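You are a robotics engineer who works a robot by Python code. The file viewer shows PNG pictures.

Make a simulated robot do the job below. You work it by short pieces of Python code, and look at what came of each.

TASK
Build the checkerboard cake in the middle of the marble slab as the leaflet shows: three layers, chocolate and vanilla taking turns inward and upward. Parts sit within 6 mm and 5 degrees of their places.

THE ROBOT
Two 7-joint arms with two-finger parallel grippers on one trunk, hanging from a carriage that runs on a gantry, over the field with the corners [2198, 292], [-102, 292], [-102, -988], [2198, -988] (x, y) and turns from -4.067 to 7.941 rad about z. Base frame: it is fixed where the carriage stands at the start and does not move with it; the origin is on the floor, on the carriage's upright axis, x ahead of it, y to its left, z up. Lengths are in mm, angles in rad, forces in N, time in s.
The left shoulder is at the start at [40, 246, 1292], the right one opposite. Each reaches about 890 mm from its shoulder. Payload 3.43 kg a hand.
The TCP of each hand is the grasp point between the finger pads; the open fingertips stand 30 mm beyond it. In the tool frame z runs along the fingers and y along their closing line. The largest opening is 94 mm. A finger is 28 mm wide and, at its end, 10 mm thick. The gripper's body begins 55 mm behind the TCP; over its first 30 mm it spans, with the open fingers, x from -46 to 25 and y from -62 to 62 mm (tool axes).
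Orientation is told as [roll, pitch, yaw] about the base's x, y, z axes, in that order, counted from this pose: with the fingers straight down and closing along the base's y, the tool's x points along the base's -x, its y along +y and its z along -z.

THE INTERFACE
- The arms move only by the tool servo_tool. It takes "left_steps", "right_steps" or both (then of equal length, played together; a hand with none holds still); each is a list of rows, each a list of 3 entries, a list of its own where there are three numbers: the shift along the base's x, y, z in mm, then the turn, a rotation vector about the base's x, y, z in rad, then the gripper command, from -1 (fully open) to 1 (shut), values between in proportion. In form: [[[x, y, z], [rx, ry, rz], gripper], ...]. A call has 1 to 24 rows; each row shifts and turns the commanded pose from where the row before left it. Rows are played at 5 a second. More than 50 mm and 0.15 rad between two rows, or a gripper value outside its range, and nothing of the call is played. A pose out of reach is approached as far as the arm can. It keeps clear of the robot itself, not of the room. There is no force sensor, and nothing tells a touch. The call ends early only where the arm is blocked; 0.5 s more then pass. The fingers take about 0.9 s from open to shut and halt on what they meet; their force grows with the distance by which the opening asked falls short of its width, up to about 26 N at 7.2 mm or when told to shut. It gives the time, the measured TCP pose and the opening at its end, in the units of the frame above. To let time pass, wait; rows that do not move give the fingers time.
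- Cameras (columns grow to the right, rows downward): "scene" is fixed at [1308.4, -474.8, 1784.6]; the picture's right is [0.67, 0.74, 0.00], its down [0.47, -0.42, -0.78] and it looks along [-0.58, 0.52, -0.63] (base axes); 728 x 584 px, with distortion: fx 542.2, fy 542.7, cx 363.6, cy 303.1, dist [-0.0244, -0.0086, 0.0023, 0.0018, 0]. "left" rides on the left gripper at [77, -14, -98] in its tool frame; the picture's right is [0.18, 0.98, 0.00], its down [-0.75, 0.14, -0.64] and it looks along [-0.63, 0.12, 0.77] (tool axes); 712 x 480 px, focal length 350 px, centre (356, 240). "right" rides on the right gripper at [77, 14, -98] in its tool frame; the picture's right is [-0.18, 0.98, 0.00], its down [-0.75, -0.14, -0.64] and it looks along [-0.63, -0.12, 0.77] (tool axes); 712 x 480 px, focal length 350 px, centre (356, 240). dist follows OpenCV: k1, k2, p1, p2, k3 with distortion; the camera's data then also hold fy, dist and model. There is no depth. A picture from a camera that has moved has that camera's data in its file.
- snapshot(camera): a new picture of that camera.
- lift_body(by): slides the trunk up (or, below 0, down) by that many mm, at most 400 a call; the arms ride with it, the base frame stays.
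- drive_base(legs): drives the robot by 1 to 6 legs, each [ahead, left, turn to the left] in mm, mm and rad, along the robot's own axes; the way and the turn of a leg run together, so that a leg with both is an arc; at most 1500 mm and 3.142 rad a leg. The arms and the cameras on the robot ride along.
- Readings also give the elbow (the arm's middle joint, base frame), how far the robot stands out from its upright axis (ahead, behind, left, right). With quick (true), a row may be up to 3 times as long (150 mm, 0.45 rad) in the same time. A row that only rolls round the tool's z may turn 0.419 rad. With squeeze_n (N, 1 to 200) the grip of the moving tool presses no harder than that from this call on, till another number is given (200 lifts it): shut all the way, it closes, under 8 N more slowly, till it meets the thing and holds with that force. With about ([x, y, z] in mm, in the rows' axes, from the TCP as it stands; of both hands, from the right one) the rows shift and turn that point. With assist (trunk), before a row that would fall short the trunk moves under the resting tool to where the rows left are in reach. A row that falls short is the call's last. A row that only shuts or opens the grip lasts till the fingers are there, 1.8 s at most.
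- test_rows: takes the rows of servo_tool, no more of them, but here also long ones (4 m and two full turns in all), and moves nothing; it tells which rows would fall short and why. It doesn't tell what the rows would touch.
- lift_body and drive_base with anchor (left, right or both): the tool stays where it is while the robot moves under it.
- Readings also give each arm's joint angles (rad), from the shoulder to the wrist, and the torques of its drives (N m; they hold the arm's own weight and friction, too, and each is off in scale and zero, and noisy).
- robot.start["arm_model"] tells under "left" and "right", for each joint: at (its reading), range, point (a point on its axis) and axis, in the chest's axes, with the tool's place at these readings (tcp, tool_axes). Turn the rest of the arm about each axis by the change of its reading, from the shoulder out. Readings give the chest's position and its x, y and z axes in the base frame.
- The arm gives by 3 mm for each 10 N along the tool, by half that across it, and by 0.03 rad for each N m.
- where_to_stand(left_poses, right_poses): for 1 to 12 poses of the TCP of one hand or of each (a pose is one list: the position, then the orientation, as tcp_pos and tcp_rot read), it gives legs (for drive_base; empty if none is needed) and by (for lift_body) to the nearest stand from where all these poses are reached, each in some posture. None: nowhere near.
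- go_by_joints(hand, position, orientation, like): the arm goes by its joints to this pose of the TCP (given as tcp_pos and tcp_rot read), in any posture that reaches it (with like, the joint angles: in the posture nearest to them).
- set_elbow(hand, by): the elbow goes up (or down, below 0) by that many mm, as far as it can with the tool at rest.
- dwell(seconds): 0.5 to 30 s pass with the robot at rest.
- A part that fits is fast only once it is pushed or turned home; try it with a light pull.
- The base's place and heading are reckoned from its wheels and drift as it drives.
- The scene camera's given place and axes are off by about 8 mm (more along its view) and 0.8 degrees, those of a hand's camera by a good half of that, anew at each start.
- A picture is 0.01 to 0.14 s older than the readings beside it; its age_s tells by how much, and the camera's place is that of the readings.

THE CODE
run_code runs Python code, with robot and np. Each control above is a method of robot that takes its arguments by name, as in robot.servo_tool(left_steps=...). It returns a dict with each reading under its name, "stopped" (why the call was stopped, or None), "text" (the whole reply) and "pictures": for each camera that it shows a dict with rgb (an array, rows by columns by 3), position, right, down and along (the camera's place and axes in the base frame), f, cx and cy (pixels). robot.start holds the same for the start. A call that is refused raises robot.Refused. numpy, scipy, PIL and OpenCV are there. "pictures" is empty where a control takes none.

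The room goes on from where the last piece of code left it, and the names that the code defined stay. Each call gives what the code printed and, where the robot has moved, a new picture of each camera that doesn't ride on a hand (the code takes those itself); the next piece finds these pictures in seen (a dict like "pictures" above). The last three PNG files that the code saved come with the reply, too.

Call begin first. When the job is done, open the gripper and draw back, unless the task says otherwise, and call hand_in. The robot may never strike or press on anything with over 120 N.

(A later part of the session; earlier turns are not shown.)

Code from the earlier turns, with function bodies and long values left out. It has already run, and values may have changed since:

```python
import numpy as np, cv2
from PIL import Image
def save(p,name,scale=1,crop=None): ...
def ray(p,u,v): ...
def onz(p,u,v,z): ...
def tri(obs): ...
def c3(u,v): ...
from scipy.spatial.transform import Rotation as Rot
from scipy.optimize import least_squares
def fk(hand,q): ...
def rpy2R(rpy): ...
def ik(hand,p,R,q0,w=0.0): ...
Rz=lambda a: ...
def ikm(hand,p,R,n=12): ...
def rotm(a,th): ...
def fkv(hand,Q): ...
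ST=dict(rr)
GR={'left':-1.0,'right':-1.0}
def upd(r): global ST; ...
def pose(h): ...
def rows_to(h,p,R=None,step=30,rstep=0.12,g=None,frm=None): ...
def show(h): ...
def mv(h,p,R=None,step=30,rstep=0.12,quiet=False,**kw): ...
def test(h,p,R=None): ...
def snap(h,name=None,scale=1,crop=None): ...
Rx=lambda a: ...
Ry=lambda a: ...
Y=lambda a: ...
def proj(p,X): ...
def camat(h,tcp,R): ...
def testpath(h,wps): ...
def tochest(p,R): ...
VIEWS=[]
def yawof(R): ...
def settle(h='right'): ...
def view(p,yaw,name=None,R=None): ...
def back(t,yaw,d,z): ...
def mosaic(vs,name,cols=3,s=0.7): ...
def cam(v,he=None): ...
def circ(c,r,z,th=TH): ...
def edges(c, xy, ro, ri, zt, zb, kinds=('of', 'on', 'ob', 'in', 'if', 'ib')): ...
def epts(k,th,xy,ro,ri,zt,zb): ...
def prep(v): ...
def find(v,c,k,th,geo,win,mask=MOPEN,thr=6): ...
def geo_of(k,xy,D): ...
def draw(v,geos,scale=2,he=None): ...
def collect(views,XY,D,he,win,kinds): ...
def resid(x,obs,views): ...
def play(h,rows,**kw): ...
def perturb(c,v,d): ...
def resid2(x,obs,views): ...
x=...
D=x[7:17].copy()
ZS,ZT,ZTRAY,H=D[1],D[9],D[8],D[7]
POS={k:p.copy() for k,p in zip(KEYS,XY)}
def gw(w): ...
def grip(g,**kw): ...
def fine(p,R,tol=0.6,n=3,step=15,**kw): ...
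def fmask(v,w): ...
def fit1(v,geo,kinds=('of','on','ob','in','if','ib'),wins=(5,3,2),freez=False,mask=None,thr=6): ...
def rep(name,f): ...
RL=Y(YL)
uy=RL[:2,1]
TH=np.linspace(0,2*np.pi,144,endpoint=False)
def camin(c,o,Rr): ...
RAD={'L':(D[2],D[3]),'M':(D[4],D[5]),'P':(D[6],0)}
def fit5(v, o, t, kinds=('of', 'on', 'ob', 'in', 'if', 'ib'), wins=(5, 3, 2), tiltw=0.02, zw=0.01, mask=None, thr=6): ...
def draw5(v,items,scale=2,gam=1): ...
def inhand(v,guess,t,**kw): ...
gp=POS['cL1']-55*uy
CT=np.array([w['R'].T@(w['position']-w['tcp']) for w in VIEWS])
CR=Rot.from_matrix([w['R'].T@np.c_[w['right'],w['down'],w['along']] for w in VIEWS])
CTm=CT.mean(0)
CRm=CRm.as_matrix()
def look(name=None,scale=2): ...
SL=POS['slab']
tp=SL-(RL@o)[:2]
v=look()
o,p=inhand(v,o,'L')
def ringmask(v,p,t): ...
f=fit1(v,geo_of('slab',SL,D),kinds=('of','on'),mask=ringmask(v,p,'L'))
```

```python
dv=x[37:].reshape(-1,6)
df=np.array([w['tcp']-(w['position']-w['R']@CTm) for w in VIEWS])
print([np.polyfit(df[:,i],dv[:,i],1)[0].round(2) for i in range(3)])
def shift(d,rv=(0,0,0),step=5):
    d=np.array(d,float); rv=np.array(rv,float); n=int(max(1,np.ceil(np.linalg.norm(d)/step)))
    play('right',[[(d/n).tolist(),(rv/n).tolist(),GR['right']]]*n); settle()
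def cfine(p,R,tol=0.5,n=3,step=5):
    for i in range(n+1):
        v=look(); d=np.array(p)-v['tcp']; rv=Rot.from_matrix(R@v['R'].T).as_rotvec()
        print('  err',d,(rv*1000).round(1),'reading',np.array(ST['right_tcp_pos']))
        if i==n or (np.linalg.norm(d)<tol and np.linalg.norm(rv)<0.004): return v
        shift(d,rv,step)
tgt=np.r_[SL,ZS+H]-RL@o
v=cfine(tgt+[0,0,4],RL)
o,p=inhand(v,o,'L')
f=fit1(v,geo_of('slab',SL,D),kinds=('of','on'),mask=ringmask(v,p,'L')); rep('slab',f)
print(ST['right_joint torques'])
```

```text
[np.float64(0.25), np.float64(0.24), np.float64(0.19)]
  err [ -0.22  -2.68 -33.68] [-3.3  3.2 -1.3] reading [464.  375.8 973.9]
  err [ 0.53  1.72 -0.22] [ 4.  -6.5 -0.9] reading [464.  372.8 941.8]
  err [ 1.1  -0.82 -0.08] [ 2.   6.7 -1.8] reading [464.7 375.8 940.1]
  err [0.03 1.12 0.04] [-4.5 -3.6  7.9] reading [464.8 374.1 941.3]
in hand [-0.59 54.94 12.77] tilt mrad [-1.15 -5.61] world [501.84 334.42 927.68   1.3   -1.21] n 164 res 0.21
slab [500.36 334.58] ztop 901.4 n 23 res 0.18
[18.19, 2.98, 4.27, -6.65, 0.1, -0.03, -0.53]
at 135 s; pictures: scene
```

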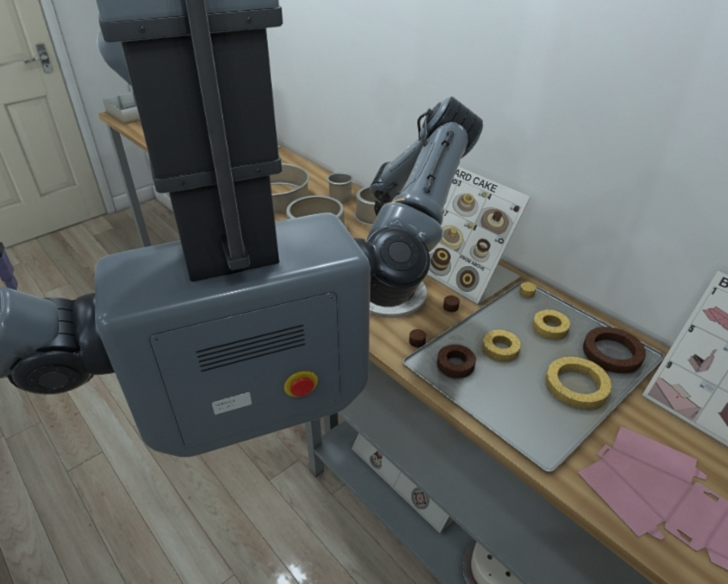

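```python
class Tr:
    def __init__(s): s.p,s.R=pose('right'); s.P=4.0
    def move(s,d,rv):
        s.p=s.p+d; s.R=Rot.from_rotvec(rv).as_matrix()@s.R; s.P+=0.02+(0.006*np.linalg.norm(d))**2+(1.0*np.linalg.norm(rv))**2
    def meas(s,p,R):
        k=s.P/(s.P+0.4); s.p=s.p+k*(p-s.p); s.R=Rot.from_rotvec(k*Rot.from_matrix(R@s.R.T).as_rotvec()).as_matrix()@s.R; s.P*=1-k
TR=Tr()
def sense():
    v=look(); pr,Rr=pose('right')
    TR.meas(v['tcp'],v['R']); TR.meas(pr,Rr)
    v['raw']=(v['tcp'].copy(),v['R'].copy())
    v['tcp']=TR.p.copy(); v['R']=TR.R.copy(); v['position']=TR.p+TR.R@CTm; C=TR.R@CRm
    v['right'],v['down'],v['along']=C[:,0],C[:,1],C[:,2]
    return v
def go(p,R=None,step=20,rstep=0.1,stop=True,**kw):
    R=TR.R if R is None else R
    d=np.array(p,float)-TR.p; rv=Rot.from_matrix(R@TR.R.T).as_rotvec()
    n=int(max(1,np.ceil(np.linalg.norm(d)/step),np.ceil(np.linalg.norm(rv)/rstep)))
    play('right',[[(d/n).tolist(),(rv/n).tolist(),GR['right']]]*n,**kw); TR.move(d,rv)
    if stop:
        settle(); v=sense(); print('  at',TR.p,'err',np.array(p)-TR.p,(Rot.from_matrix(R@TR.R.T).as_rotvec()*1000).round(1),'q',np.array(ST['right_joint angles'])); return v
TR.p=tgt+[0,0,4]-[-0.36,0.65,0.04]; TR.R=Rot.from_rotvec([.0022,.0034,-.0032]).as_matrix()@RL; TR.P=0.2
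for dz in (3,2):
    v=go(tgt+[0,0,dz],RL,step=2); print(ST['right_joint torques'])
o,p=inhand(v,o,'L')
f=fit1(v,geo_of('slab',SL,D),kinds=('of','on'),mask=ringmask(v,p,'L')); rep('slab',f)
for dz in (0.5,-0.5):
    v=go(tgt+[0,0,dz],RL,step=1); print(ST['right_joint torques']); inhand(v,o,'L')
draw5(v,[(p,'L')],gam=.7).save('r.png')
```

```text
at [464.02 375.04 939.77] err [-0.23  0.01  0.03] [-0.3  1.8 -0.3] q [-1.02  2.4   0.25  1.57 -0.64  0.4   1.19]
[18.02, 2.66, 4.39, -6.31, 0.07, 0.05, -0.53]
  at [463.85 375.17 939.19] err [-0.05 -0.12 -0.39] [-0.4  1.3 -0.3] q [-1.02  2.4   0.25  1.57 -0.64  0.4   1.19]
[17.77, 2.83, 4.27, -6.73, 0.06, -0.03, -0.53]
in hand [-0.57 54.93 12.73] tilt mrad [-1.55 -5.19] world [502.32 335.95 926.49  -2.15  -6.06] n 166 res 0.22
slab [501.2  335.32] ztop 901.4 n 25 res 0.03
  at [463.83 375.18 938.01] err [-0.04 -0.13 -0.71] [ 0.1  0.7 -0.4] q [-1.03  2.4   0.25  1.57 -0.64  0.4   1.19]
[17.41, 2.22, 3.8, -6.44, 0.25, -0.29, -0.53]
in hand [-0.56 54.93 12.74] tilt mrad [-1.64 -4.66] world [502.31 335.96 925.3   -2.19  -5.2 ] n 166 res 0.22
  at [463.82 375.18 937.21] err [-0.03 -0.13 -0.91] [ 0.3  1.  -0.3] q [-1.03  2.4   0.25  1.57 -0.64  0.4   1.19]
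[15.73, 2.57, 3.39, -6.39, 0.48, -0.8, -0.55]
in hand [-0.52 55.01 12.93] tilt mrad [0.26 0.05] world [502.38 335.93 924.33  -0.44  -0.77] n 166 res 0.22
at 139 s; pictures: scene, r.png
```

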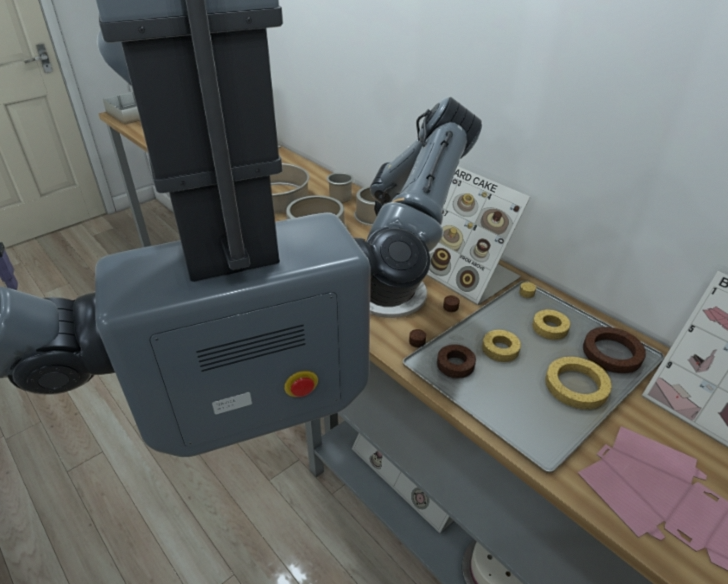

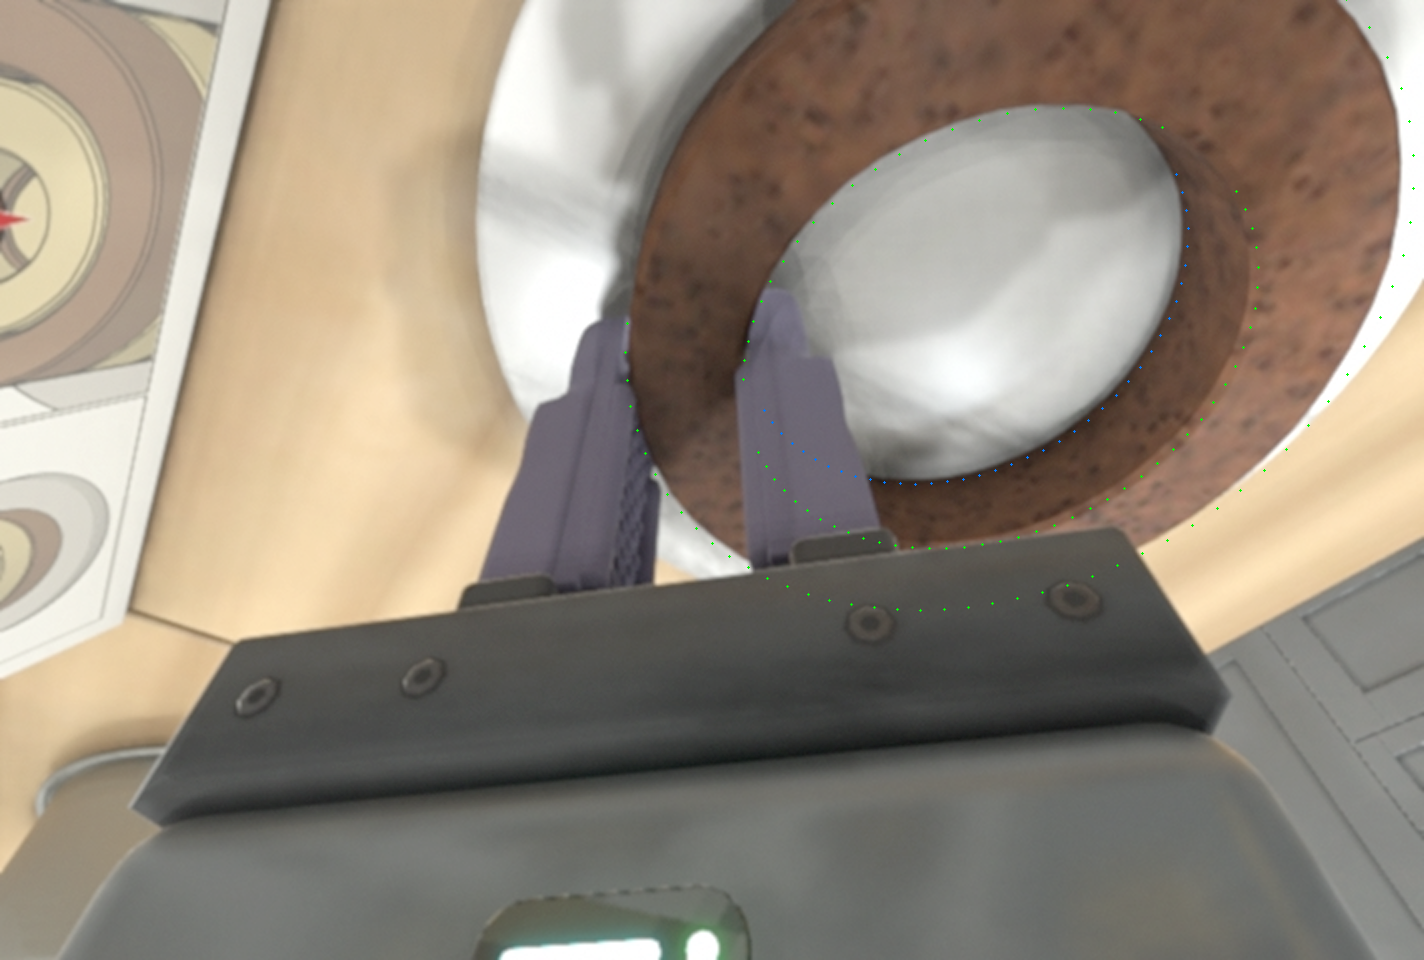

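```python
go(TR.p+[0,0,0.8],step=1); print(ST['right_joint torques'])
grip(gw(44))
go(TR.p+[0,0,45],step=8,stop=False)
grip(-1)
def survey(items,yaws=(3.3,4.3),z=1060,back_=55,slab=True,name='r.png'):
    res={}; ims=[]
    for yw in yaws:
        v=go(back(SL,yw,back_,z),Y(yw)); gs=[]; out=[]
        for k,(xy,t,zt,kinds) in items.items():
            f=fit1(v,(np.array(xy),*RAD[t],zt,zt-H),kinds=kinds,wins=(3,2,1.5)); rep(k,f); res.setdefault(k,[]).append(f[0][0]); gs.append(f[0])
        if slab:
            f=fit1(v,geo_of('slab',SL,D),kinds=('of','on'),wins=(3,2)); rep('slab',f); res.setdefault('slab',[]).append(f[0][0]); gs.append(f[0])
        ims.append(draw(v,gs,3)[:960,450:1650])
    Image.fromarray(np.hstack(ims)).resize((800*len(ims),640),Image.LANCZOS).save(name)
    for k in res: print(k,'mean',np.mean(res[k],0))
    return {k:np.mean(r,0) for k,r in res.items()}
go(TR.p+[0,0,50],step=15,stop=False)
ALL=('of','on','ob','in','if','ib')
m=survey({'L1':(SL,'L',ZS+H,ALL)})
```

```text
at [463.83 375.27 938.4 ] err [-0.   -0.09 -0.38] [ 0.2  0.7 -0.2] q [-1.03  2.4   0.25  1.57 -0.64  0.4   1.19]
[15.38, 2.43, 3.74, -6.38, 0.43, -0.8, -0.51]
width 44.0
width 93.8
  at [ 556.12  344.34 1057.18] err [0.45 0.08 2.82] [ 2.1 -2.4  3.3] q [-0.44  2.1   0.16  1.97 -1.08  0.31  1.71]
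L1 [501.37 336.17] ztop 924.0 n 344 res 0.23
slab [501.66 335.37] ztop 901.4 n 93 res 0.15
  at [ 524.55  385.4  1060.75] err [-0.24  0.74 -0.75] [ 1.5 -6.3 -1.7] q [-0.55  2.27  0.1   1.78 -0.9   0.45  0.67]
L1 [502.44 334.36] ztop 924.0 n 341 res 0.39
slab [502.07 334.48] ztop 901.4 n 92 res 0.15
L1 mean [501.9  335.27]
slab mean [501.87 334.93]
at 151 s; pictures: scene, r.png
```

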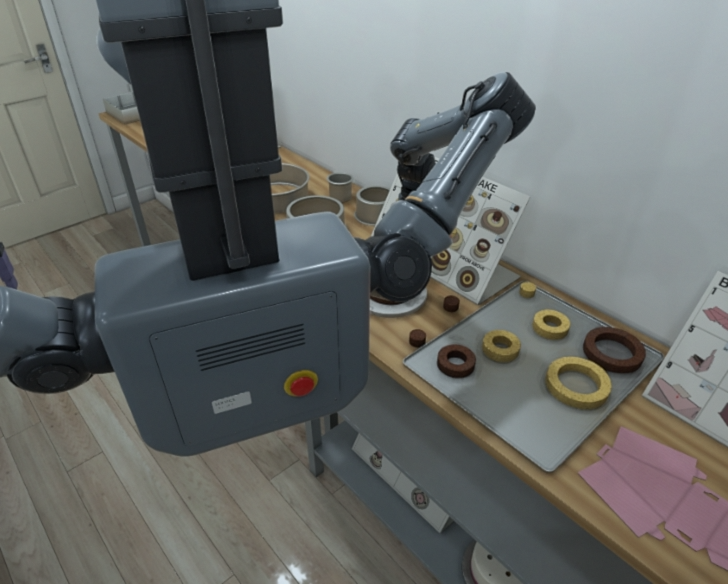

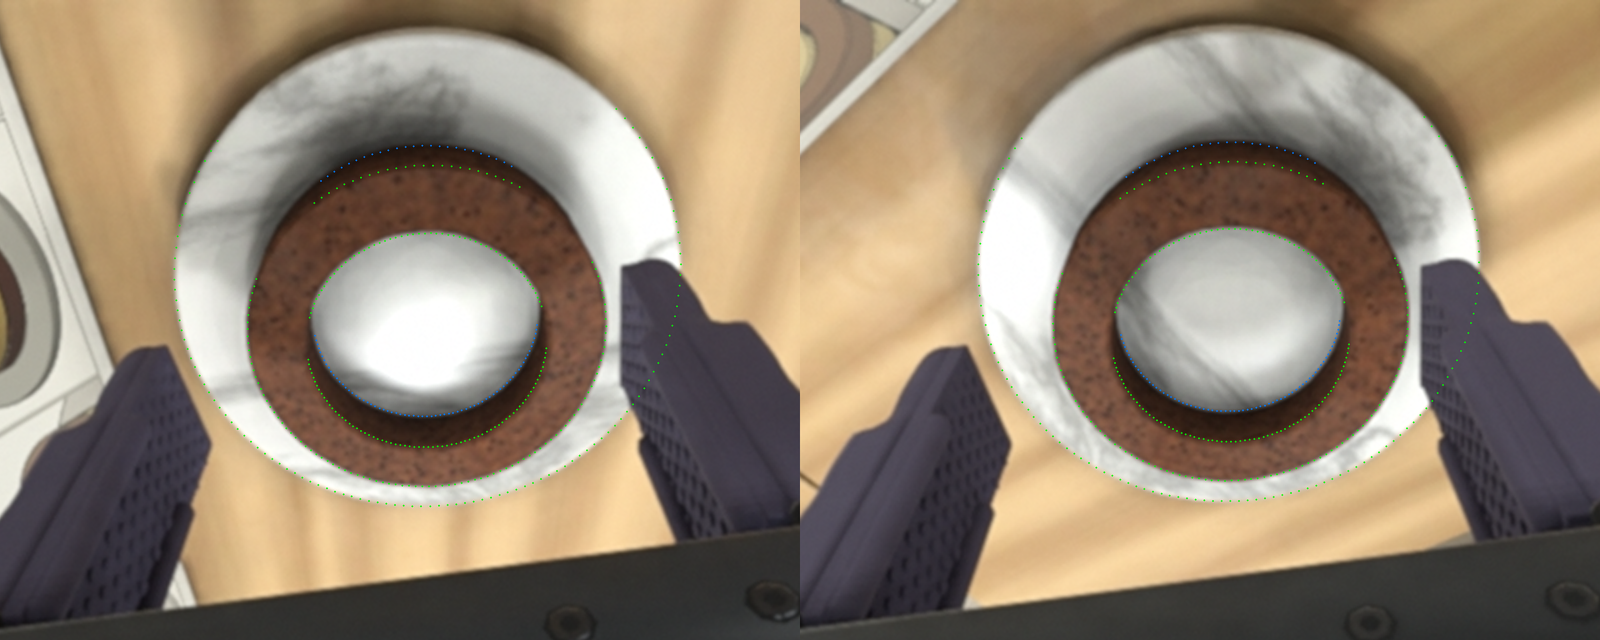

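```python
CK=m['L1'].copy()
def hover(k,R,zs=(1000,965),ztop=None,off=np.zeros(2)):
    t=k[1]; zt=geo_of(k,POS[k],D)[3]; fs=[]
    for z in zs:
        v=go((*(POS[k]+off),z),R,step=20)
        f=fit1(v,geo_of(k,POS[k],D)); rep(k,f); fs.append(f)
        if f[2]>0.5 or f[1]<40 or np.linalg.norm(f[0][0]-POS[k])>3:
            Image.fromarray(draw(v,[f[0]])).save('r.png'); raise RuntimeError('part not where expected')
    POS[k]=np.mean([f[0][0] for f in fs[-2:]],0)
    Image.fromarray(draw(v,[f[0]])).save('r.png'); return v
go((700,360,1040),RL,step=30,stop=False)
v=hover('vM1',RL,(1000,970,955))
```

```text
at [834.47 380.72 999.63] err [ 0.13 -0.17  0.37] [-1.3  4.6  2.3] q [ 0.38  2.29 -1.23  2.17 -0.64  0.2   0.56]
vM1 [835.74 380.06] ztop 915.3 n 256 res 0.24
  at [834.52 380.82 970.54] err [ 0.08 -0.28 -0.54] [-2.1 -1.2  1.1] q [ 0.37  2.22 -1.28  2.15 -0.6   0.14  0.55]
vM1 [835.08 381.14] ztop 915.3 n 282 res 0.25
  at [834.51 380.37 955.14] err [ 0.09  0.17 -0.14] [-1.8 -0.7  0.9] q [ 0.36  2.18 -1.29  2.13 -0.58  0.11  0.55]
vM1 [835.05 380.39] ztop 915.3 n 305 res 0.25
at 158 s; pictures: scene, r.png
```

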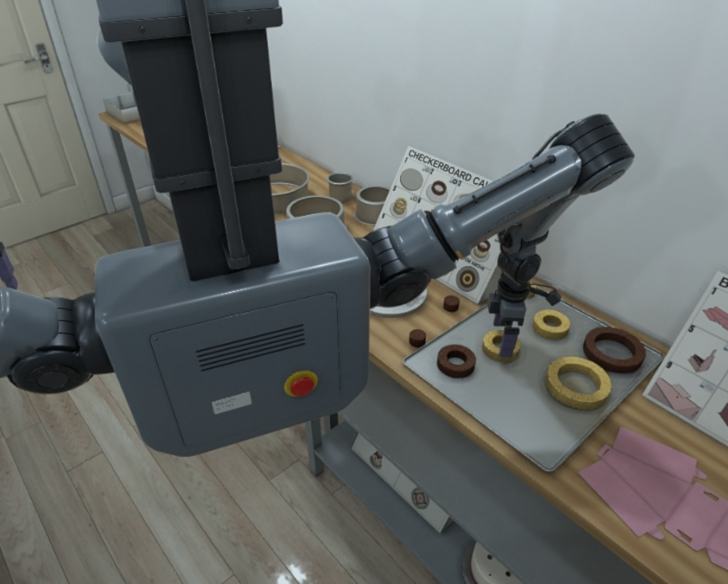

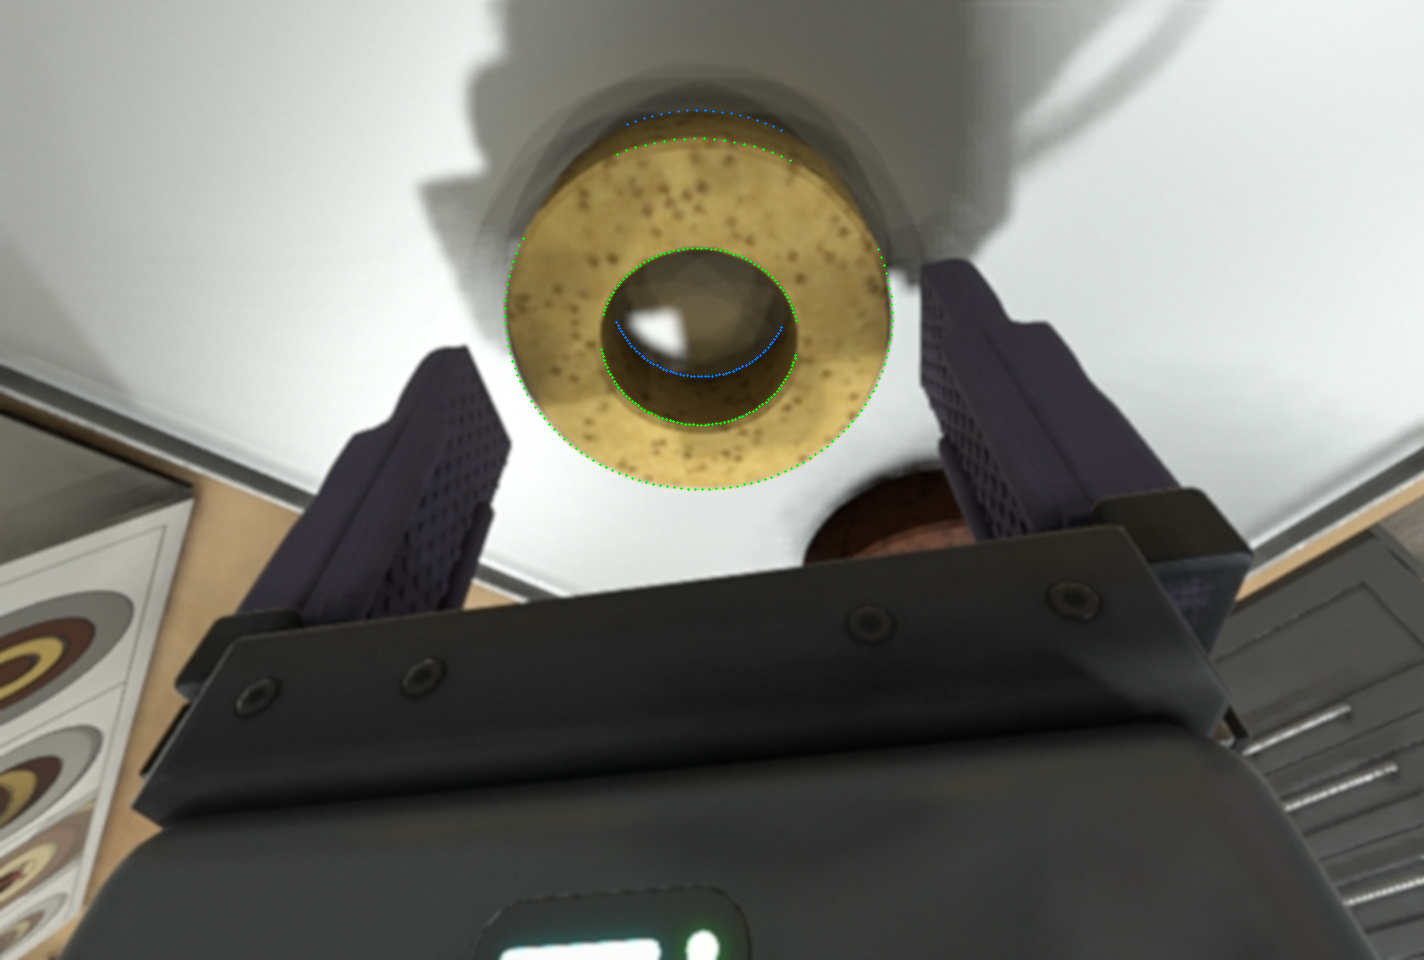

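```python
def pick(k,R,depth,off=np.zeros(2),sq=10,lift=15):
    t=k[1]; zt=geo_of(k,POS[k],D)[3]; P=np.r_[POS[k]+off,zt+30-depth]
    v=go(P+[0,0,depth+2],R,step=6)
    v=go(P,R,step=4)
    g=TR.R.T@(np.r_[POS[k],zt]-TR.p)
    o,p=inhand(v,g,t,tiltw=0.3)
    if np.linalg.norm(o-g)>2.5: draw5(v,[(p,t)],gam=.7).save('r.png'); raise RuntimeError('off')
    grip(1,squeeze_n=sq); TR.P+=0.5
    v=go(P+[0,0,lift],R,step=4)
    o,p=inhand(v,o,t); print('w',v['w'])
    draw5(v,[(p,t)],gam=.7).save('r.png'); return o
o=pick('vM1',RL,9)
```

```text
at [834.95 380.96 947.5 ] err [ 0.12 -0.2  -0.2 ] [ 0.7  1.8 -2.2] q [ 0.35  2.16 -1.29  2.11 -0.58  0.11  0.54]
  at [835.19 380.47 936.31] err [-0.12  0.3   0.  ] [ 0.7 -0.8 -0.4] q [ 0.35  2.13 -1.32  2.1  -0.56  0.09  0.54]
in hand [-0.78 -0.37 21.5 ] tilt mrad [-2.5  -0.25] world [834.36 380.16 914.8    0.91  -1.14] n 306 res 0.22
width 86.5
  at [835.26 381.48 951.29] err [-0.2  -0.72  0.02] [ 1.9 -1.4 -0.5] q [ 0.36  2.17 -1.3   2.11 -0.58  0.12  0.54]
in hand [-0.78  0.13 21.51] tilt mrad [-1.35  2.87] world [834.77 380.8  929.78   1.06   2.46] n 303 res 0.22
w 86.5
at 163 s; pictures: scene, r.png
```

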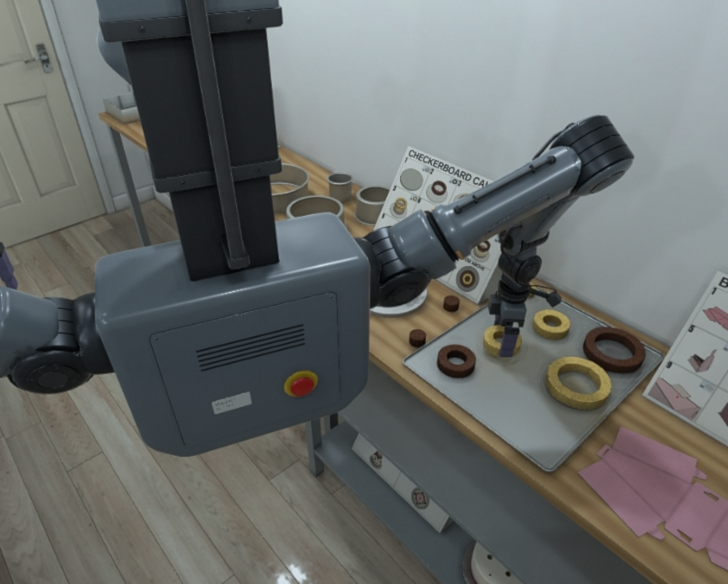

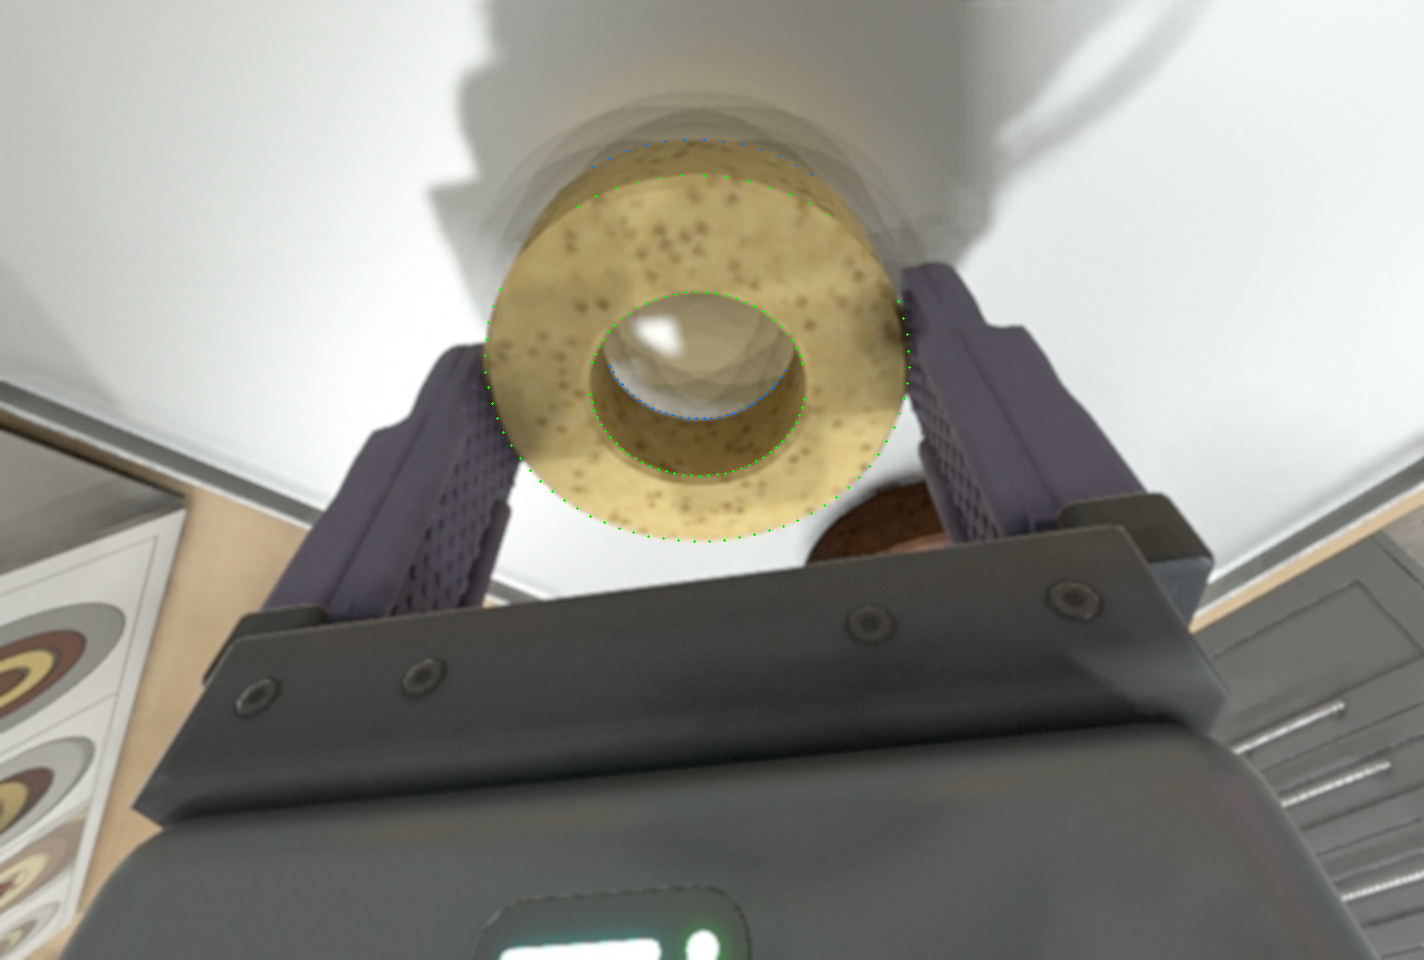

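```python
def solidmask(v,p,t,dil=9):
    c=cam(v); ro,ri=RAD[t]; M=np.zeros((480,712),np.uint8)
    B=np.vstack([circ(p[:2],ro,z) for z in(p[2],p[2]-H)]); cv2.fillConvexPoly(M,cv2.convexHull(proj(c,B).astype(np.int32)),1)
    return cv2.dilate(M,np.ones((dil,dil),np.uint8))|v['mask']
def relfit(v,o,t,refs):
    o2,p=inhand(v,o,t,wins=(2,1.5)); mk=solidmask(v,p,t) if t!='L' else ringmask(v,p,t); out=[]
    for xy,tt,zt,kinds in refs:
        q,n,res=fit5(v,np.r_[xy,zt],tt,kinds=kinds,wins=(3,2,1.5),tiltw=2,zw=1.0,mask=mk)
        print('   ref',tt,q[:3],'n',n,'res %.2f'%res,'held-ref',p[:2]-q[:2]); out.append(q)
    draw5(v,[(p,t)]+[(q,r[1]) for q,r in zip(out,refs)],gam=.7).save('r.png')
    return o2,p,out
def tq(): return np.array(ST['right_joint torques'])
ZL=lambda n:ZS+0.6+n*24.0-1.4   # fitted top of layer n (first guess)
print(ZL(1))
go((*POS['vM1'],1010),RL,step=15,stop=False)
go((700,350,1010),RL,step=25,stop=False)
tx=CK-(RL@o)[:2]
v=go((*tx,1000),RL,step=25)
refs=[(CK,'L',ZL(1),('of','on','in'))]
o,p,q=relfit(v,o,'M',refs)
for hz in (20,10,5):
    v=go((*tx,ZL(1)+H+o[2]+hz),RL,step=8)
    o,p,q=relfit(v,o,'M',refs); print(tq())
```

```text
924.591101524919
  at [ 501.78  336.13 1001.39] err [ 0.59 -0.22 -1.39] [-3.  -2.4  0.3] q [-0.8   2.2   0.37  1.83 -0.95  0.27  1.15]
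in hand [-0.56  0.14 21.39] tilt mrad [-4.19  0.25] world [501.43 335.69 980.     6.14  -0.42] n 289 res 0.16
   ref L [502.74 336.23 925.82] n 97 res 0.14 held-ref [-1.31 -0.53]
  at [502.42 335.56 988.09] err [-0.05  0.34  0.52] [1.4 1.3 0.2] q [-0.84  2.2   0.37  1.82 -0.93  0.27  1.15]
in hand [-0.5   0.13 21.25] tilt mrad [-7.45  0.3 ] world [502.18 335.08 966.84   4.05  -6.36] n 282 res 0.19
   ref L [502.3  336.52 925.7 ] n 93 res 0.19 held-ref [-0.12 -1.43]
[15.43  3.77  5.98 -4.62  0.12 -0.12 -0.56]
  at [502.48 336.08 978.68] err [-0.12 -0.18 -0.22] [0.9 1.3 0.4] q [-0.87  2.21  0.37  1.81 -0.91  0.26  1.15]
in hand [-0.62  0.14 21.41] tilt mrad [-2.58  1.26] world [502.17 335.53 957.28   1.78  -2.26] n 282 res 0.08
   ref L [502.15 335.75 925.85] n 93 res 0.22 held-ref [ 0.02 -0.22]
[15.91  4.09  6.04 -4.59  0.13 -0.05 -0.53]
  at [502.59 336.11 973.45] err [-0.22 -0.21  0.18] [1.  0.9 0.2] q [-0.88  2.21  0.37  1.8  -0.9   0.25  1.15]
in hand [-0.59  0.12 21.28] tilt mrad [-3.9  -0.64] world [502.27 335.59 952.17   1.34  -4.16] n 288 res 0.10
   ref L [502.29 335.83 925.89] n 95 res 0.19 held-ref [-0.02 -0.24]
[15.54  3.52  6.02 -4.02  0.09 -0.02 -0.55]
at 172 s; pictures: scene, r.png
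```

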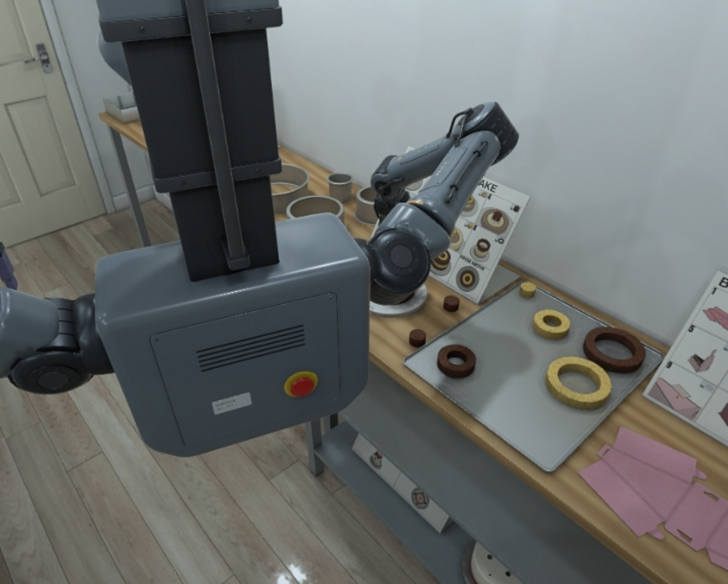

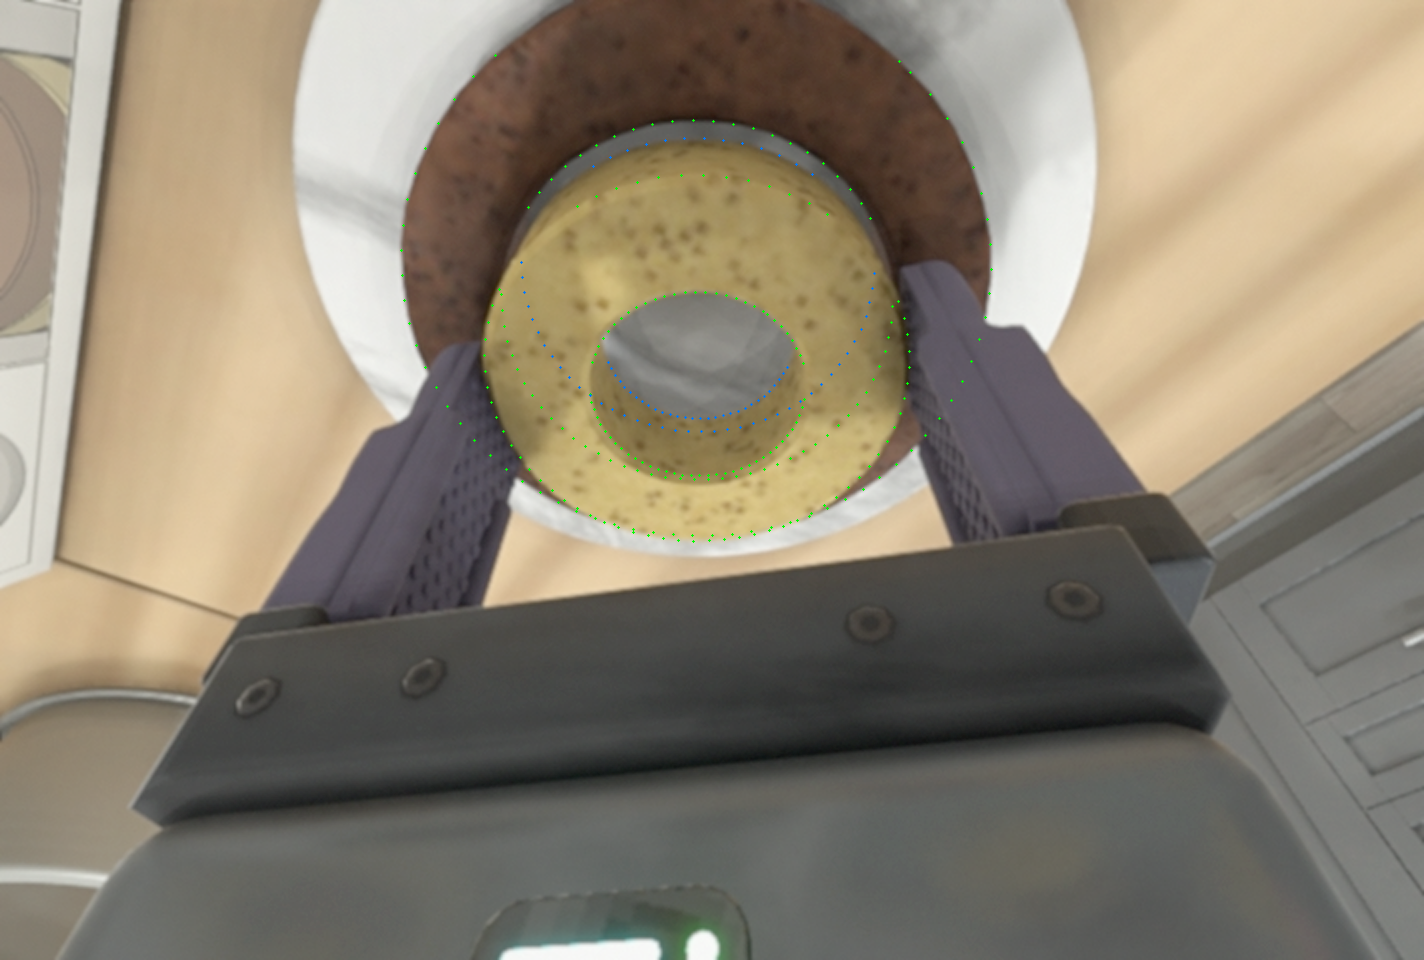

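```python
def insert(o,t,refs,tx,ztop,R=None,gap=2.5):
    R=RL if R is None else R
    z0=ztop+H+o[2]; z1=ztop+30+gap; o0=o.copy()
    for z in np.linspace(z0,z1,4):
        v=go((*tx,z),R,step=2)
        o,p,q=relfit(v,o,t,refs); print('   tq',tq())
        if abs(o[2]-o0[2])>1.2 or np.hypot(p[3],p[4])>40: raise RuntimeError('part pushed in hand')
    return o,p,q
refs=[(CK,'L',925.9,('of','on','in'))]
o,p,q=insert(o,'M',refs,tx,925.9)
```

```text
at [502.66 335.59 969.82] err [-0.3   0.32 -0.02] [-0.9 -0.8  0.2] q [-0.89  2.2   0.37  1.81 -0.89  0.23  1.15]
in hand [-0.54  0.13 21.14] tilt mrad [-3.31 -0.53] world [502.36 335.13 948.68   2.89  -1.89] n 287 res 0.18
   ref L [502.28 336.2  925.99] n 93 res 0.16 held-ref [ 0.08 -1.07]
   tq [15.14  3.74  5.89 -4.24  0.13 -0.14 -0.59]
  at [502.58 335.95 965.78] err [-0.22 -0.04  0.22] [-0.9 -0.5  0.4] q [-0.9   2.21  0.38  1.8  -0.88  0.23  1.15]
in hand [-0.64  0.13 21.28] tilt mrad [-1.4   0.86] world [502.21 335.43 944.51   2.54   0.15] n 298 res 0.19
   ref L [502.66 336.08 925.61] n 116 res 0.12 held-ref [-0.45 -0.65]
   tq [15.45  3.86  5.78 -3.81  0.12 -0.06 -0.49]
  at [502.91 336.04 962.05] err [-0.55 -0.13  0.15] [-1.  -0.6  0.3] q [-0.91  2.21  0.38  1.8  -0.87  0.23  1.16]
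in hand [-0.32  0.21 20.73] tilt mrad [-8.86 -0.01] world [502.82 335.68 941.31   7.21  -5.71] n 289 res 0.17
   ref L [502.93 336.25 925.8 ] n 90 res 0.14 held-ref [-0.11 -0.57]
   tq [15.72  3.93  5.97 -4.18  0.05 -0.05 -0.52]
  at [502.35 336.01 959.24] err [ 0.01 -0.1  -0.84] [-0.   0.1 -0.2] q [-0.92  2.21  0.38  1.79 -0.87  0.23  1.16]
in hand [-0.11  0.3  20.34] tilt mrad [-13.71   0.68] world [502.49 335.72 938.9   10.21  -9.3 ] n 295 res 0.21
   ref L [502.85 335.69 924.14] n 87 res 0.09 held-ref [-0.36  0.03]
   tq [14.13  3.78  5.4  -3.59  0.73 -0.29 -0.5 ]
at 177 s; pictures: scene, r.png
```

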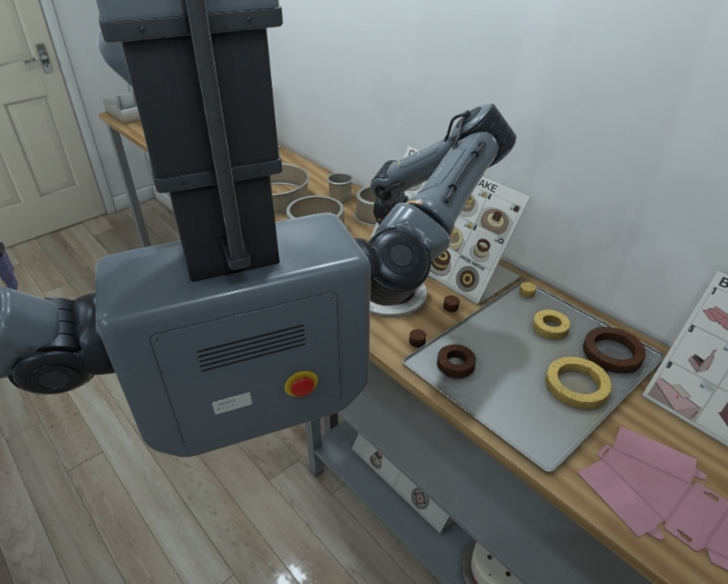

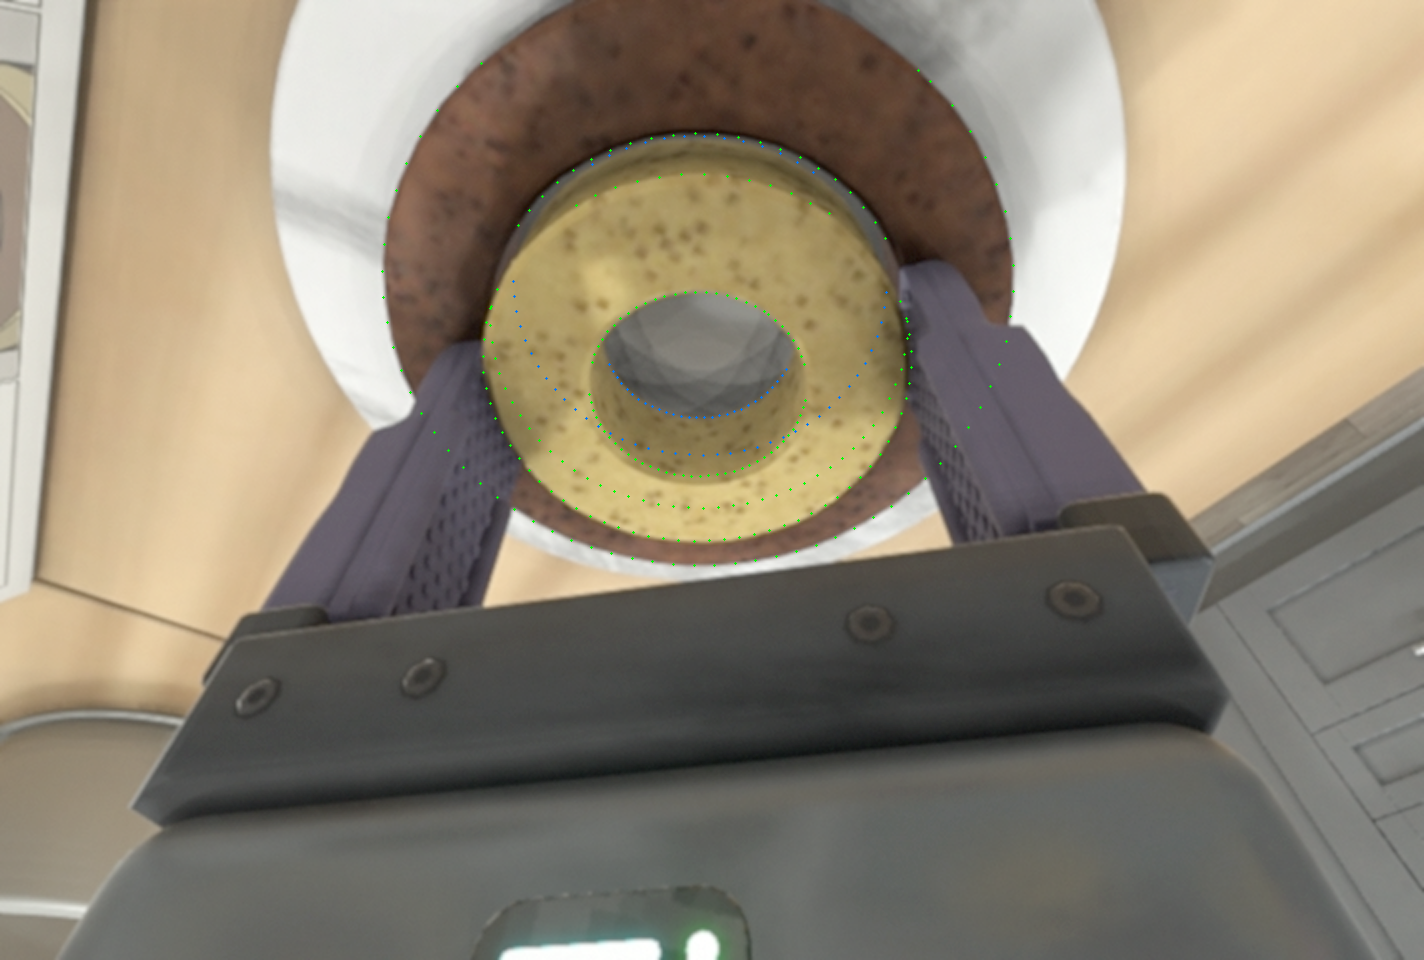

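```python
v=go(TR.p+[0,0,1.0],step=1); print(tq()); relfit(v,o,'M',refs)
grip(-1); TR.P+=1
v=sense(); save(v,'a.png',2)
go(TR.p+[0,0,40],step=8,stop=False)
v=go((*back(CK,3.927,25,1000),),RL)
def both(v,items,name='r.png'):
    out=[]
    for xy,t,zt,kinds in items:
        q,n,res=fit5(v,np.r_[xy,zt],t,kinds=kinds,wins=(3,2,1.5),tiltw=0.05,zw=0.1); print(t,q,'n',n,'res %.2f'%res); out.append((q,t))
    draw5(v,out,3,.7).crop((500,0,1650,950)).save(name); return [q for q,t in out]
qs=both(v,[(CK,'L',925.9,('of','on')),(CK,'M',925.9,('in','if'))])
```

```text
at [502.34 336.09 960.57] err [ 0.01 -0.08 -0.33] [-0.   0.1 -0.2] q [-0.92  2.21  0.38  1.79 -0.87  0.23  1.16]
[13.99  3.66  5.83 -3.69  0.72 -0.28 -0.49]
in hand [-0.12  0.29 20.38] tilt mrad [-12.86   0.74] world [502.47 335.8  940.19   9.69  -8.72] n 295 res 0.18
   ref L [502.84 335.76 925.41] n 88 res 0.06 held-ref [-0.36  0.04]
width 93.8
  at [520.38 352.27 999.74] err [-0.8   0.67  0.26] [-0.   0.  -0.3] q [-0.76  2.15  0.32  1.83 -0.96  0.27  1.09]
L [502.32 335.95 926.44  -0.97   1.03] n 74 res 0.02
M [501.3  335.57 926.08  -0.85   2.85] n 132 res 0.02
at 182 s; pictures: scene, a.png, r.png
```

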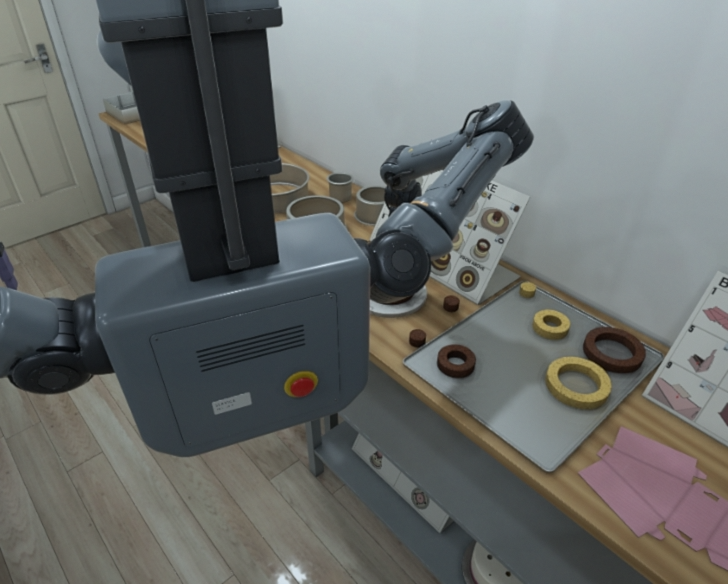

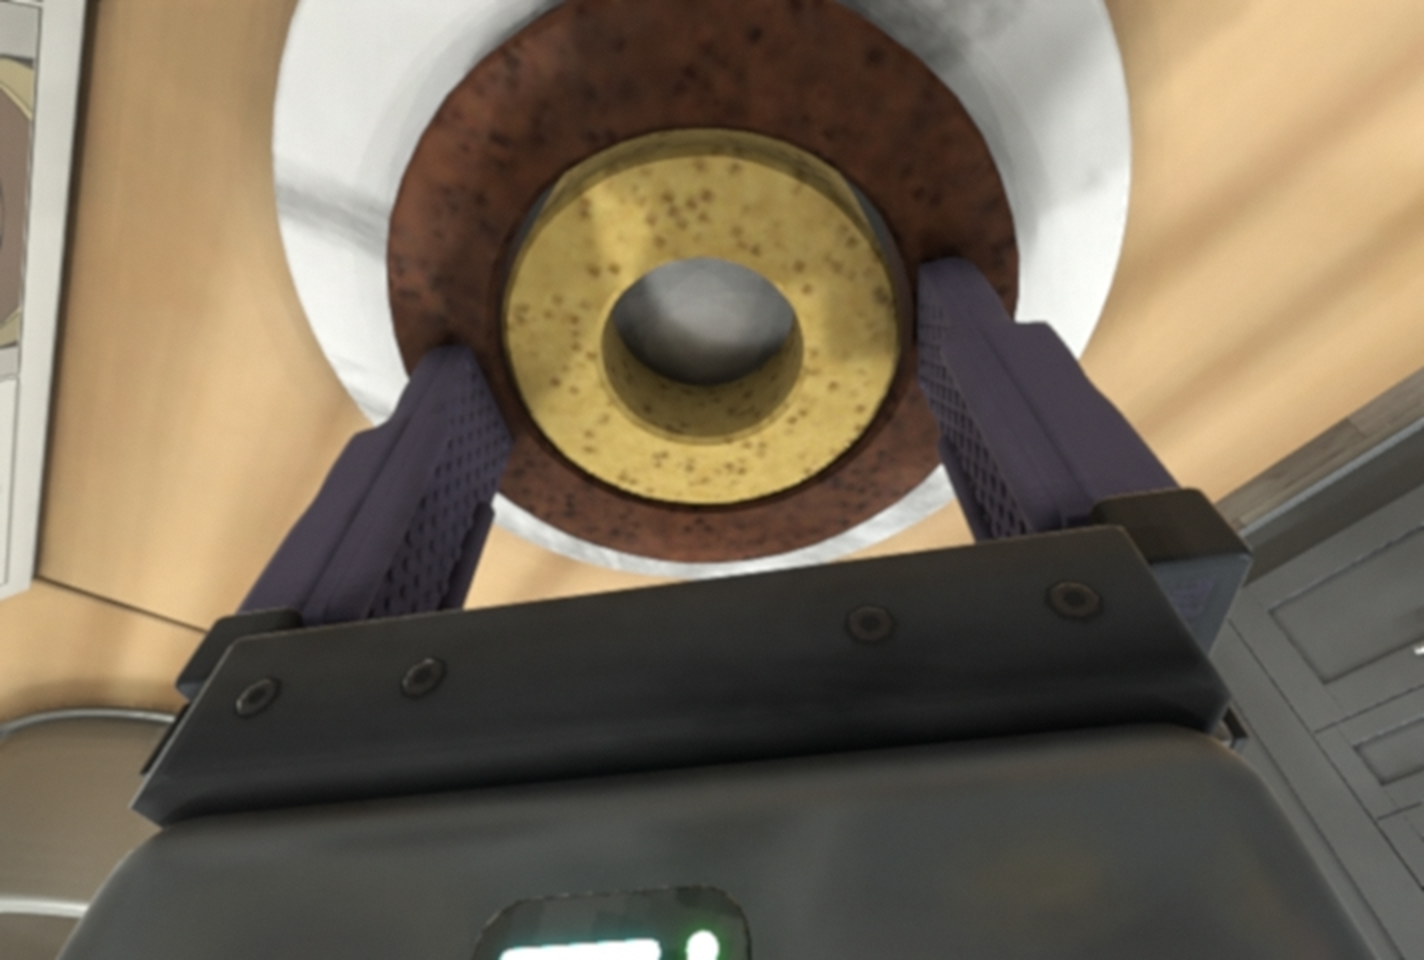

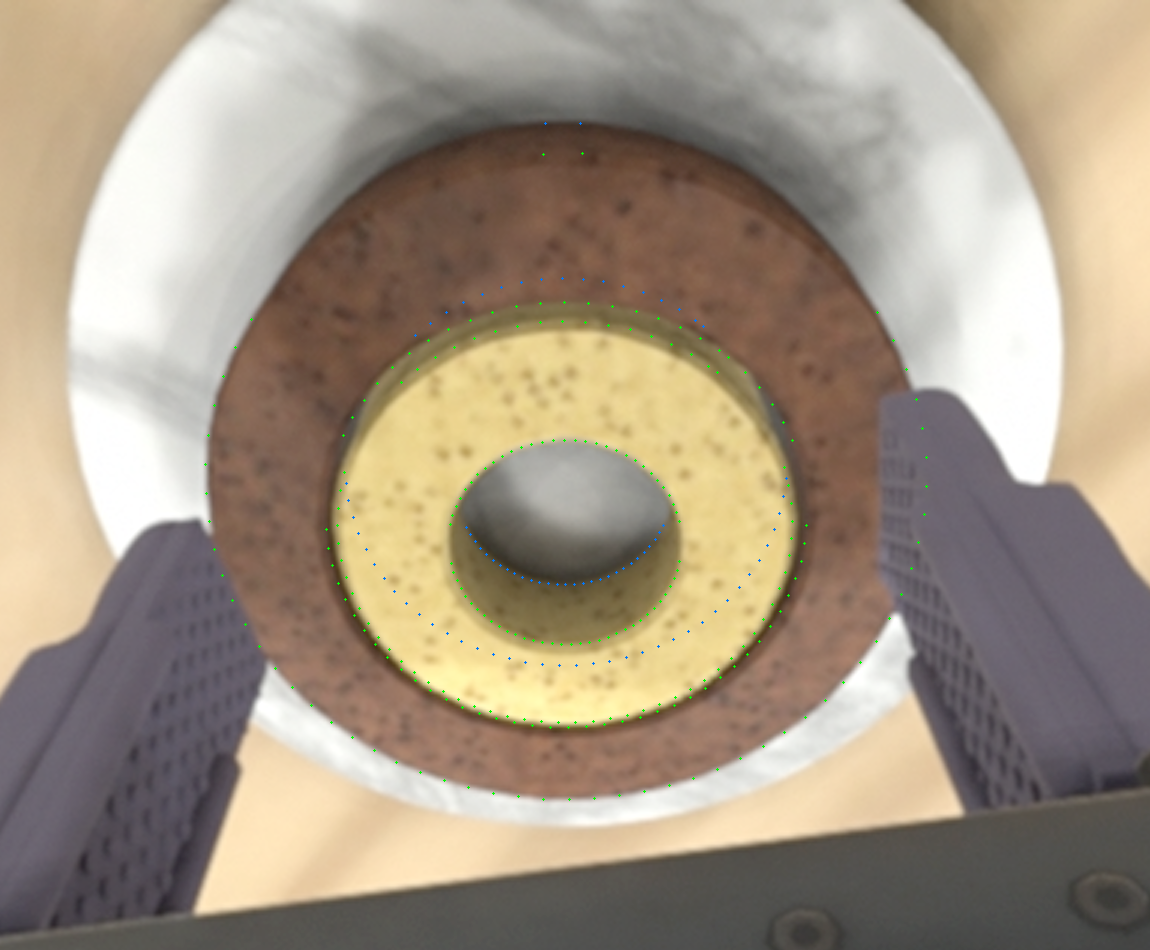

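```python
M1=qs[1][:2].copy(); L1=qs[0][:2].copy()
RP=Y(3.4)
grip(gw(56))
v=hover('cP1',RP,(1000,970,955))
```

```text
width 58.1
  at [650.17 416.41 998.82] err [-0.42 -0.42  1.18] [ 3.  -0.4 -4.1] q [ 0.    1.84 -0.34  1.86 -1.17  0.17  1.24]
cP1 [649.02 416.18] ztop 911.5 n 154 res 0.23
  at [649.41 415.81 970.34] err [ 0.34  0.17 -0.34] [ 1.7 -0.2  2.1] q [-0.06  1.77 -0.31  1.83 -1.16  0.1   1.22]
cP1 [648.96 415.95] ztop 911.5 n 144 res 0.24
  at [649.89 415.96 954.82] err [-0.14  0.02  0.18] [1.  0.1 1.7] q [-0.1   1.73 -0.29  1.81 -1.16  0.07  1.21]
cP1 [648.91 416.02] ztop 911.5 n 141 res 0.02
at 190 s; pictures: scene, r.png
```

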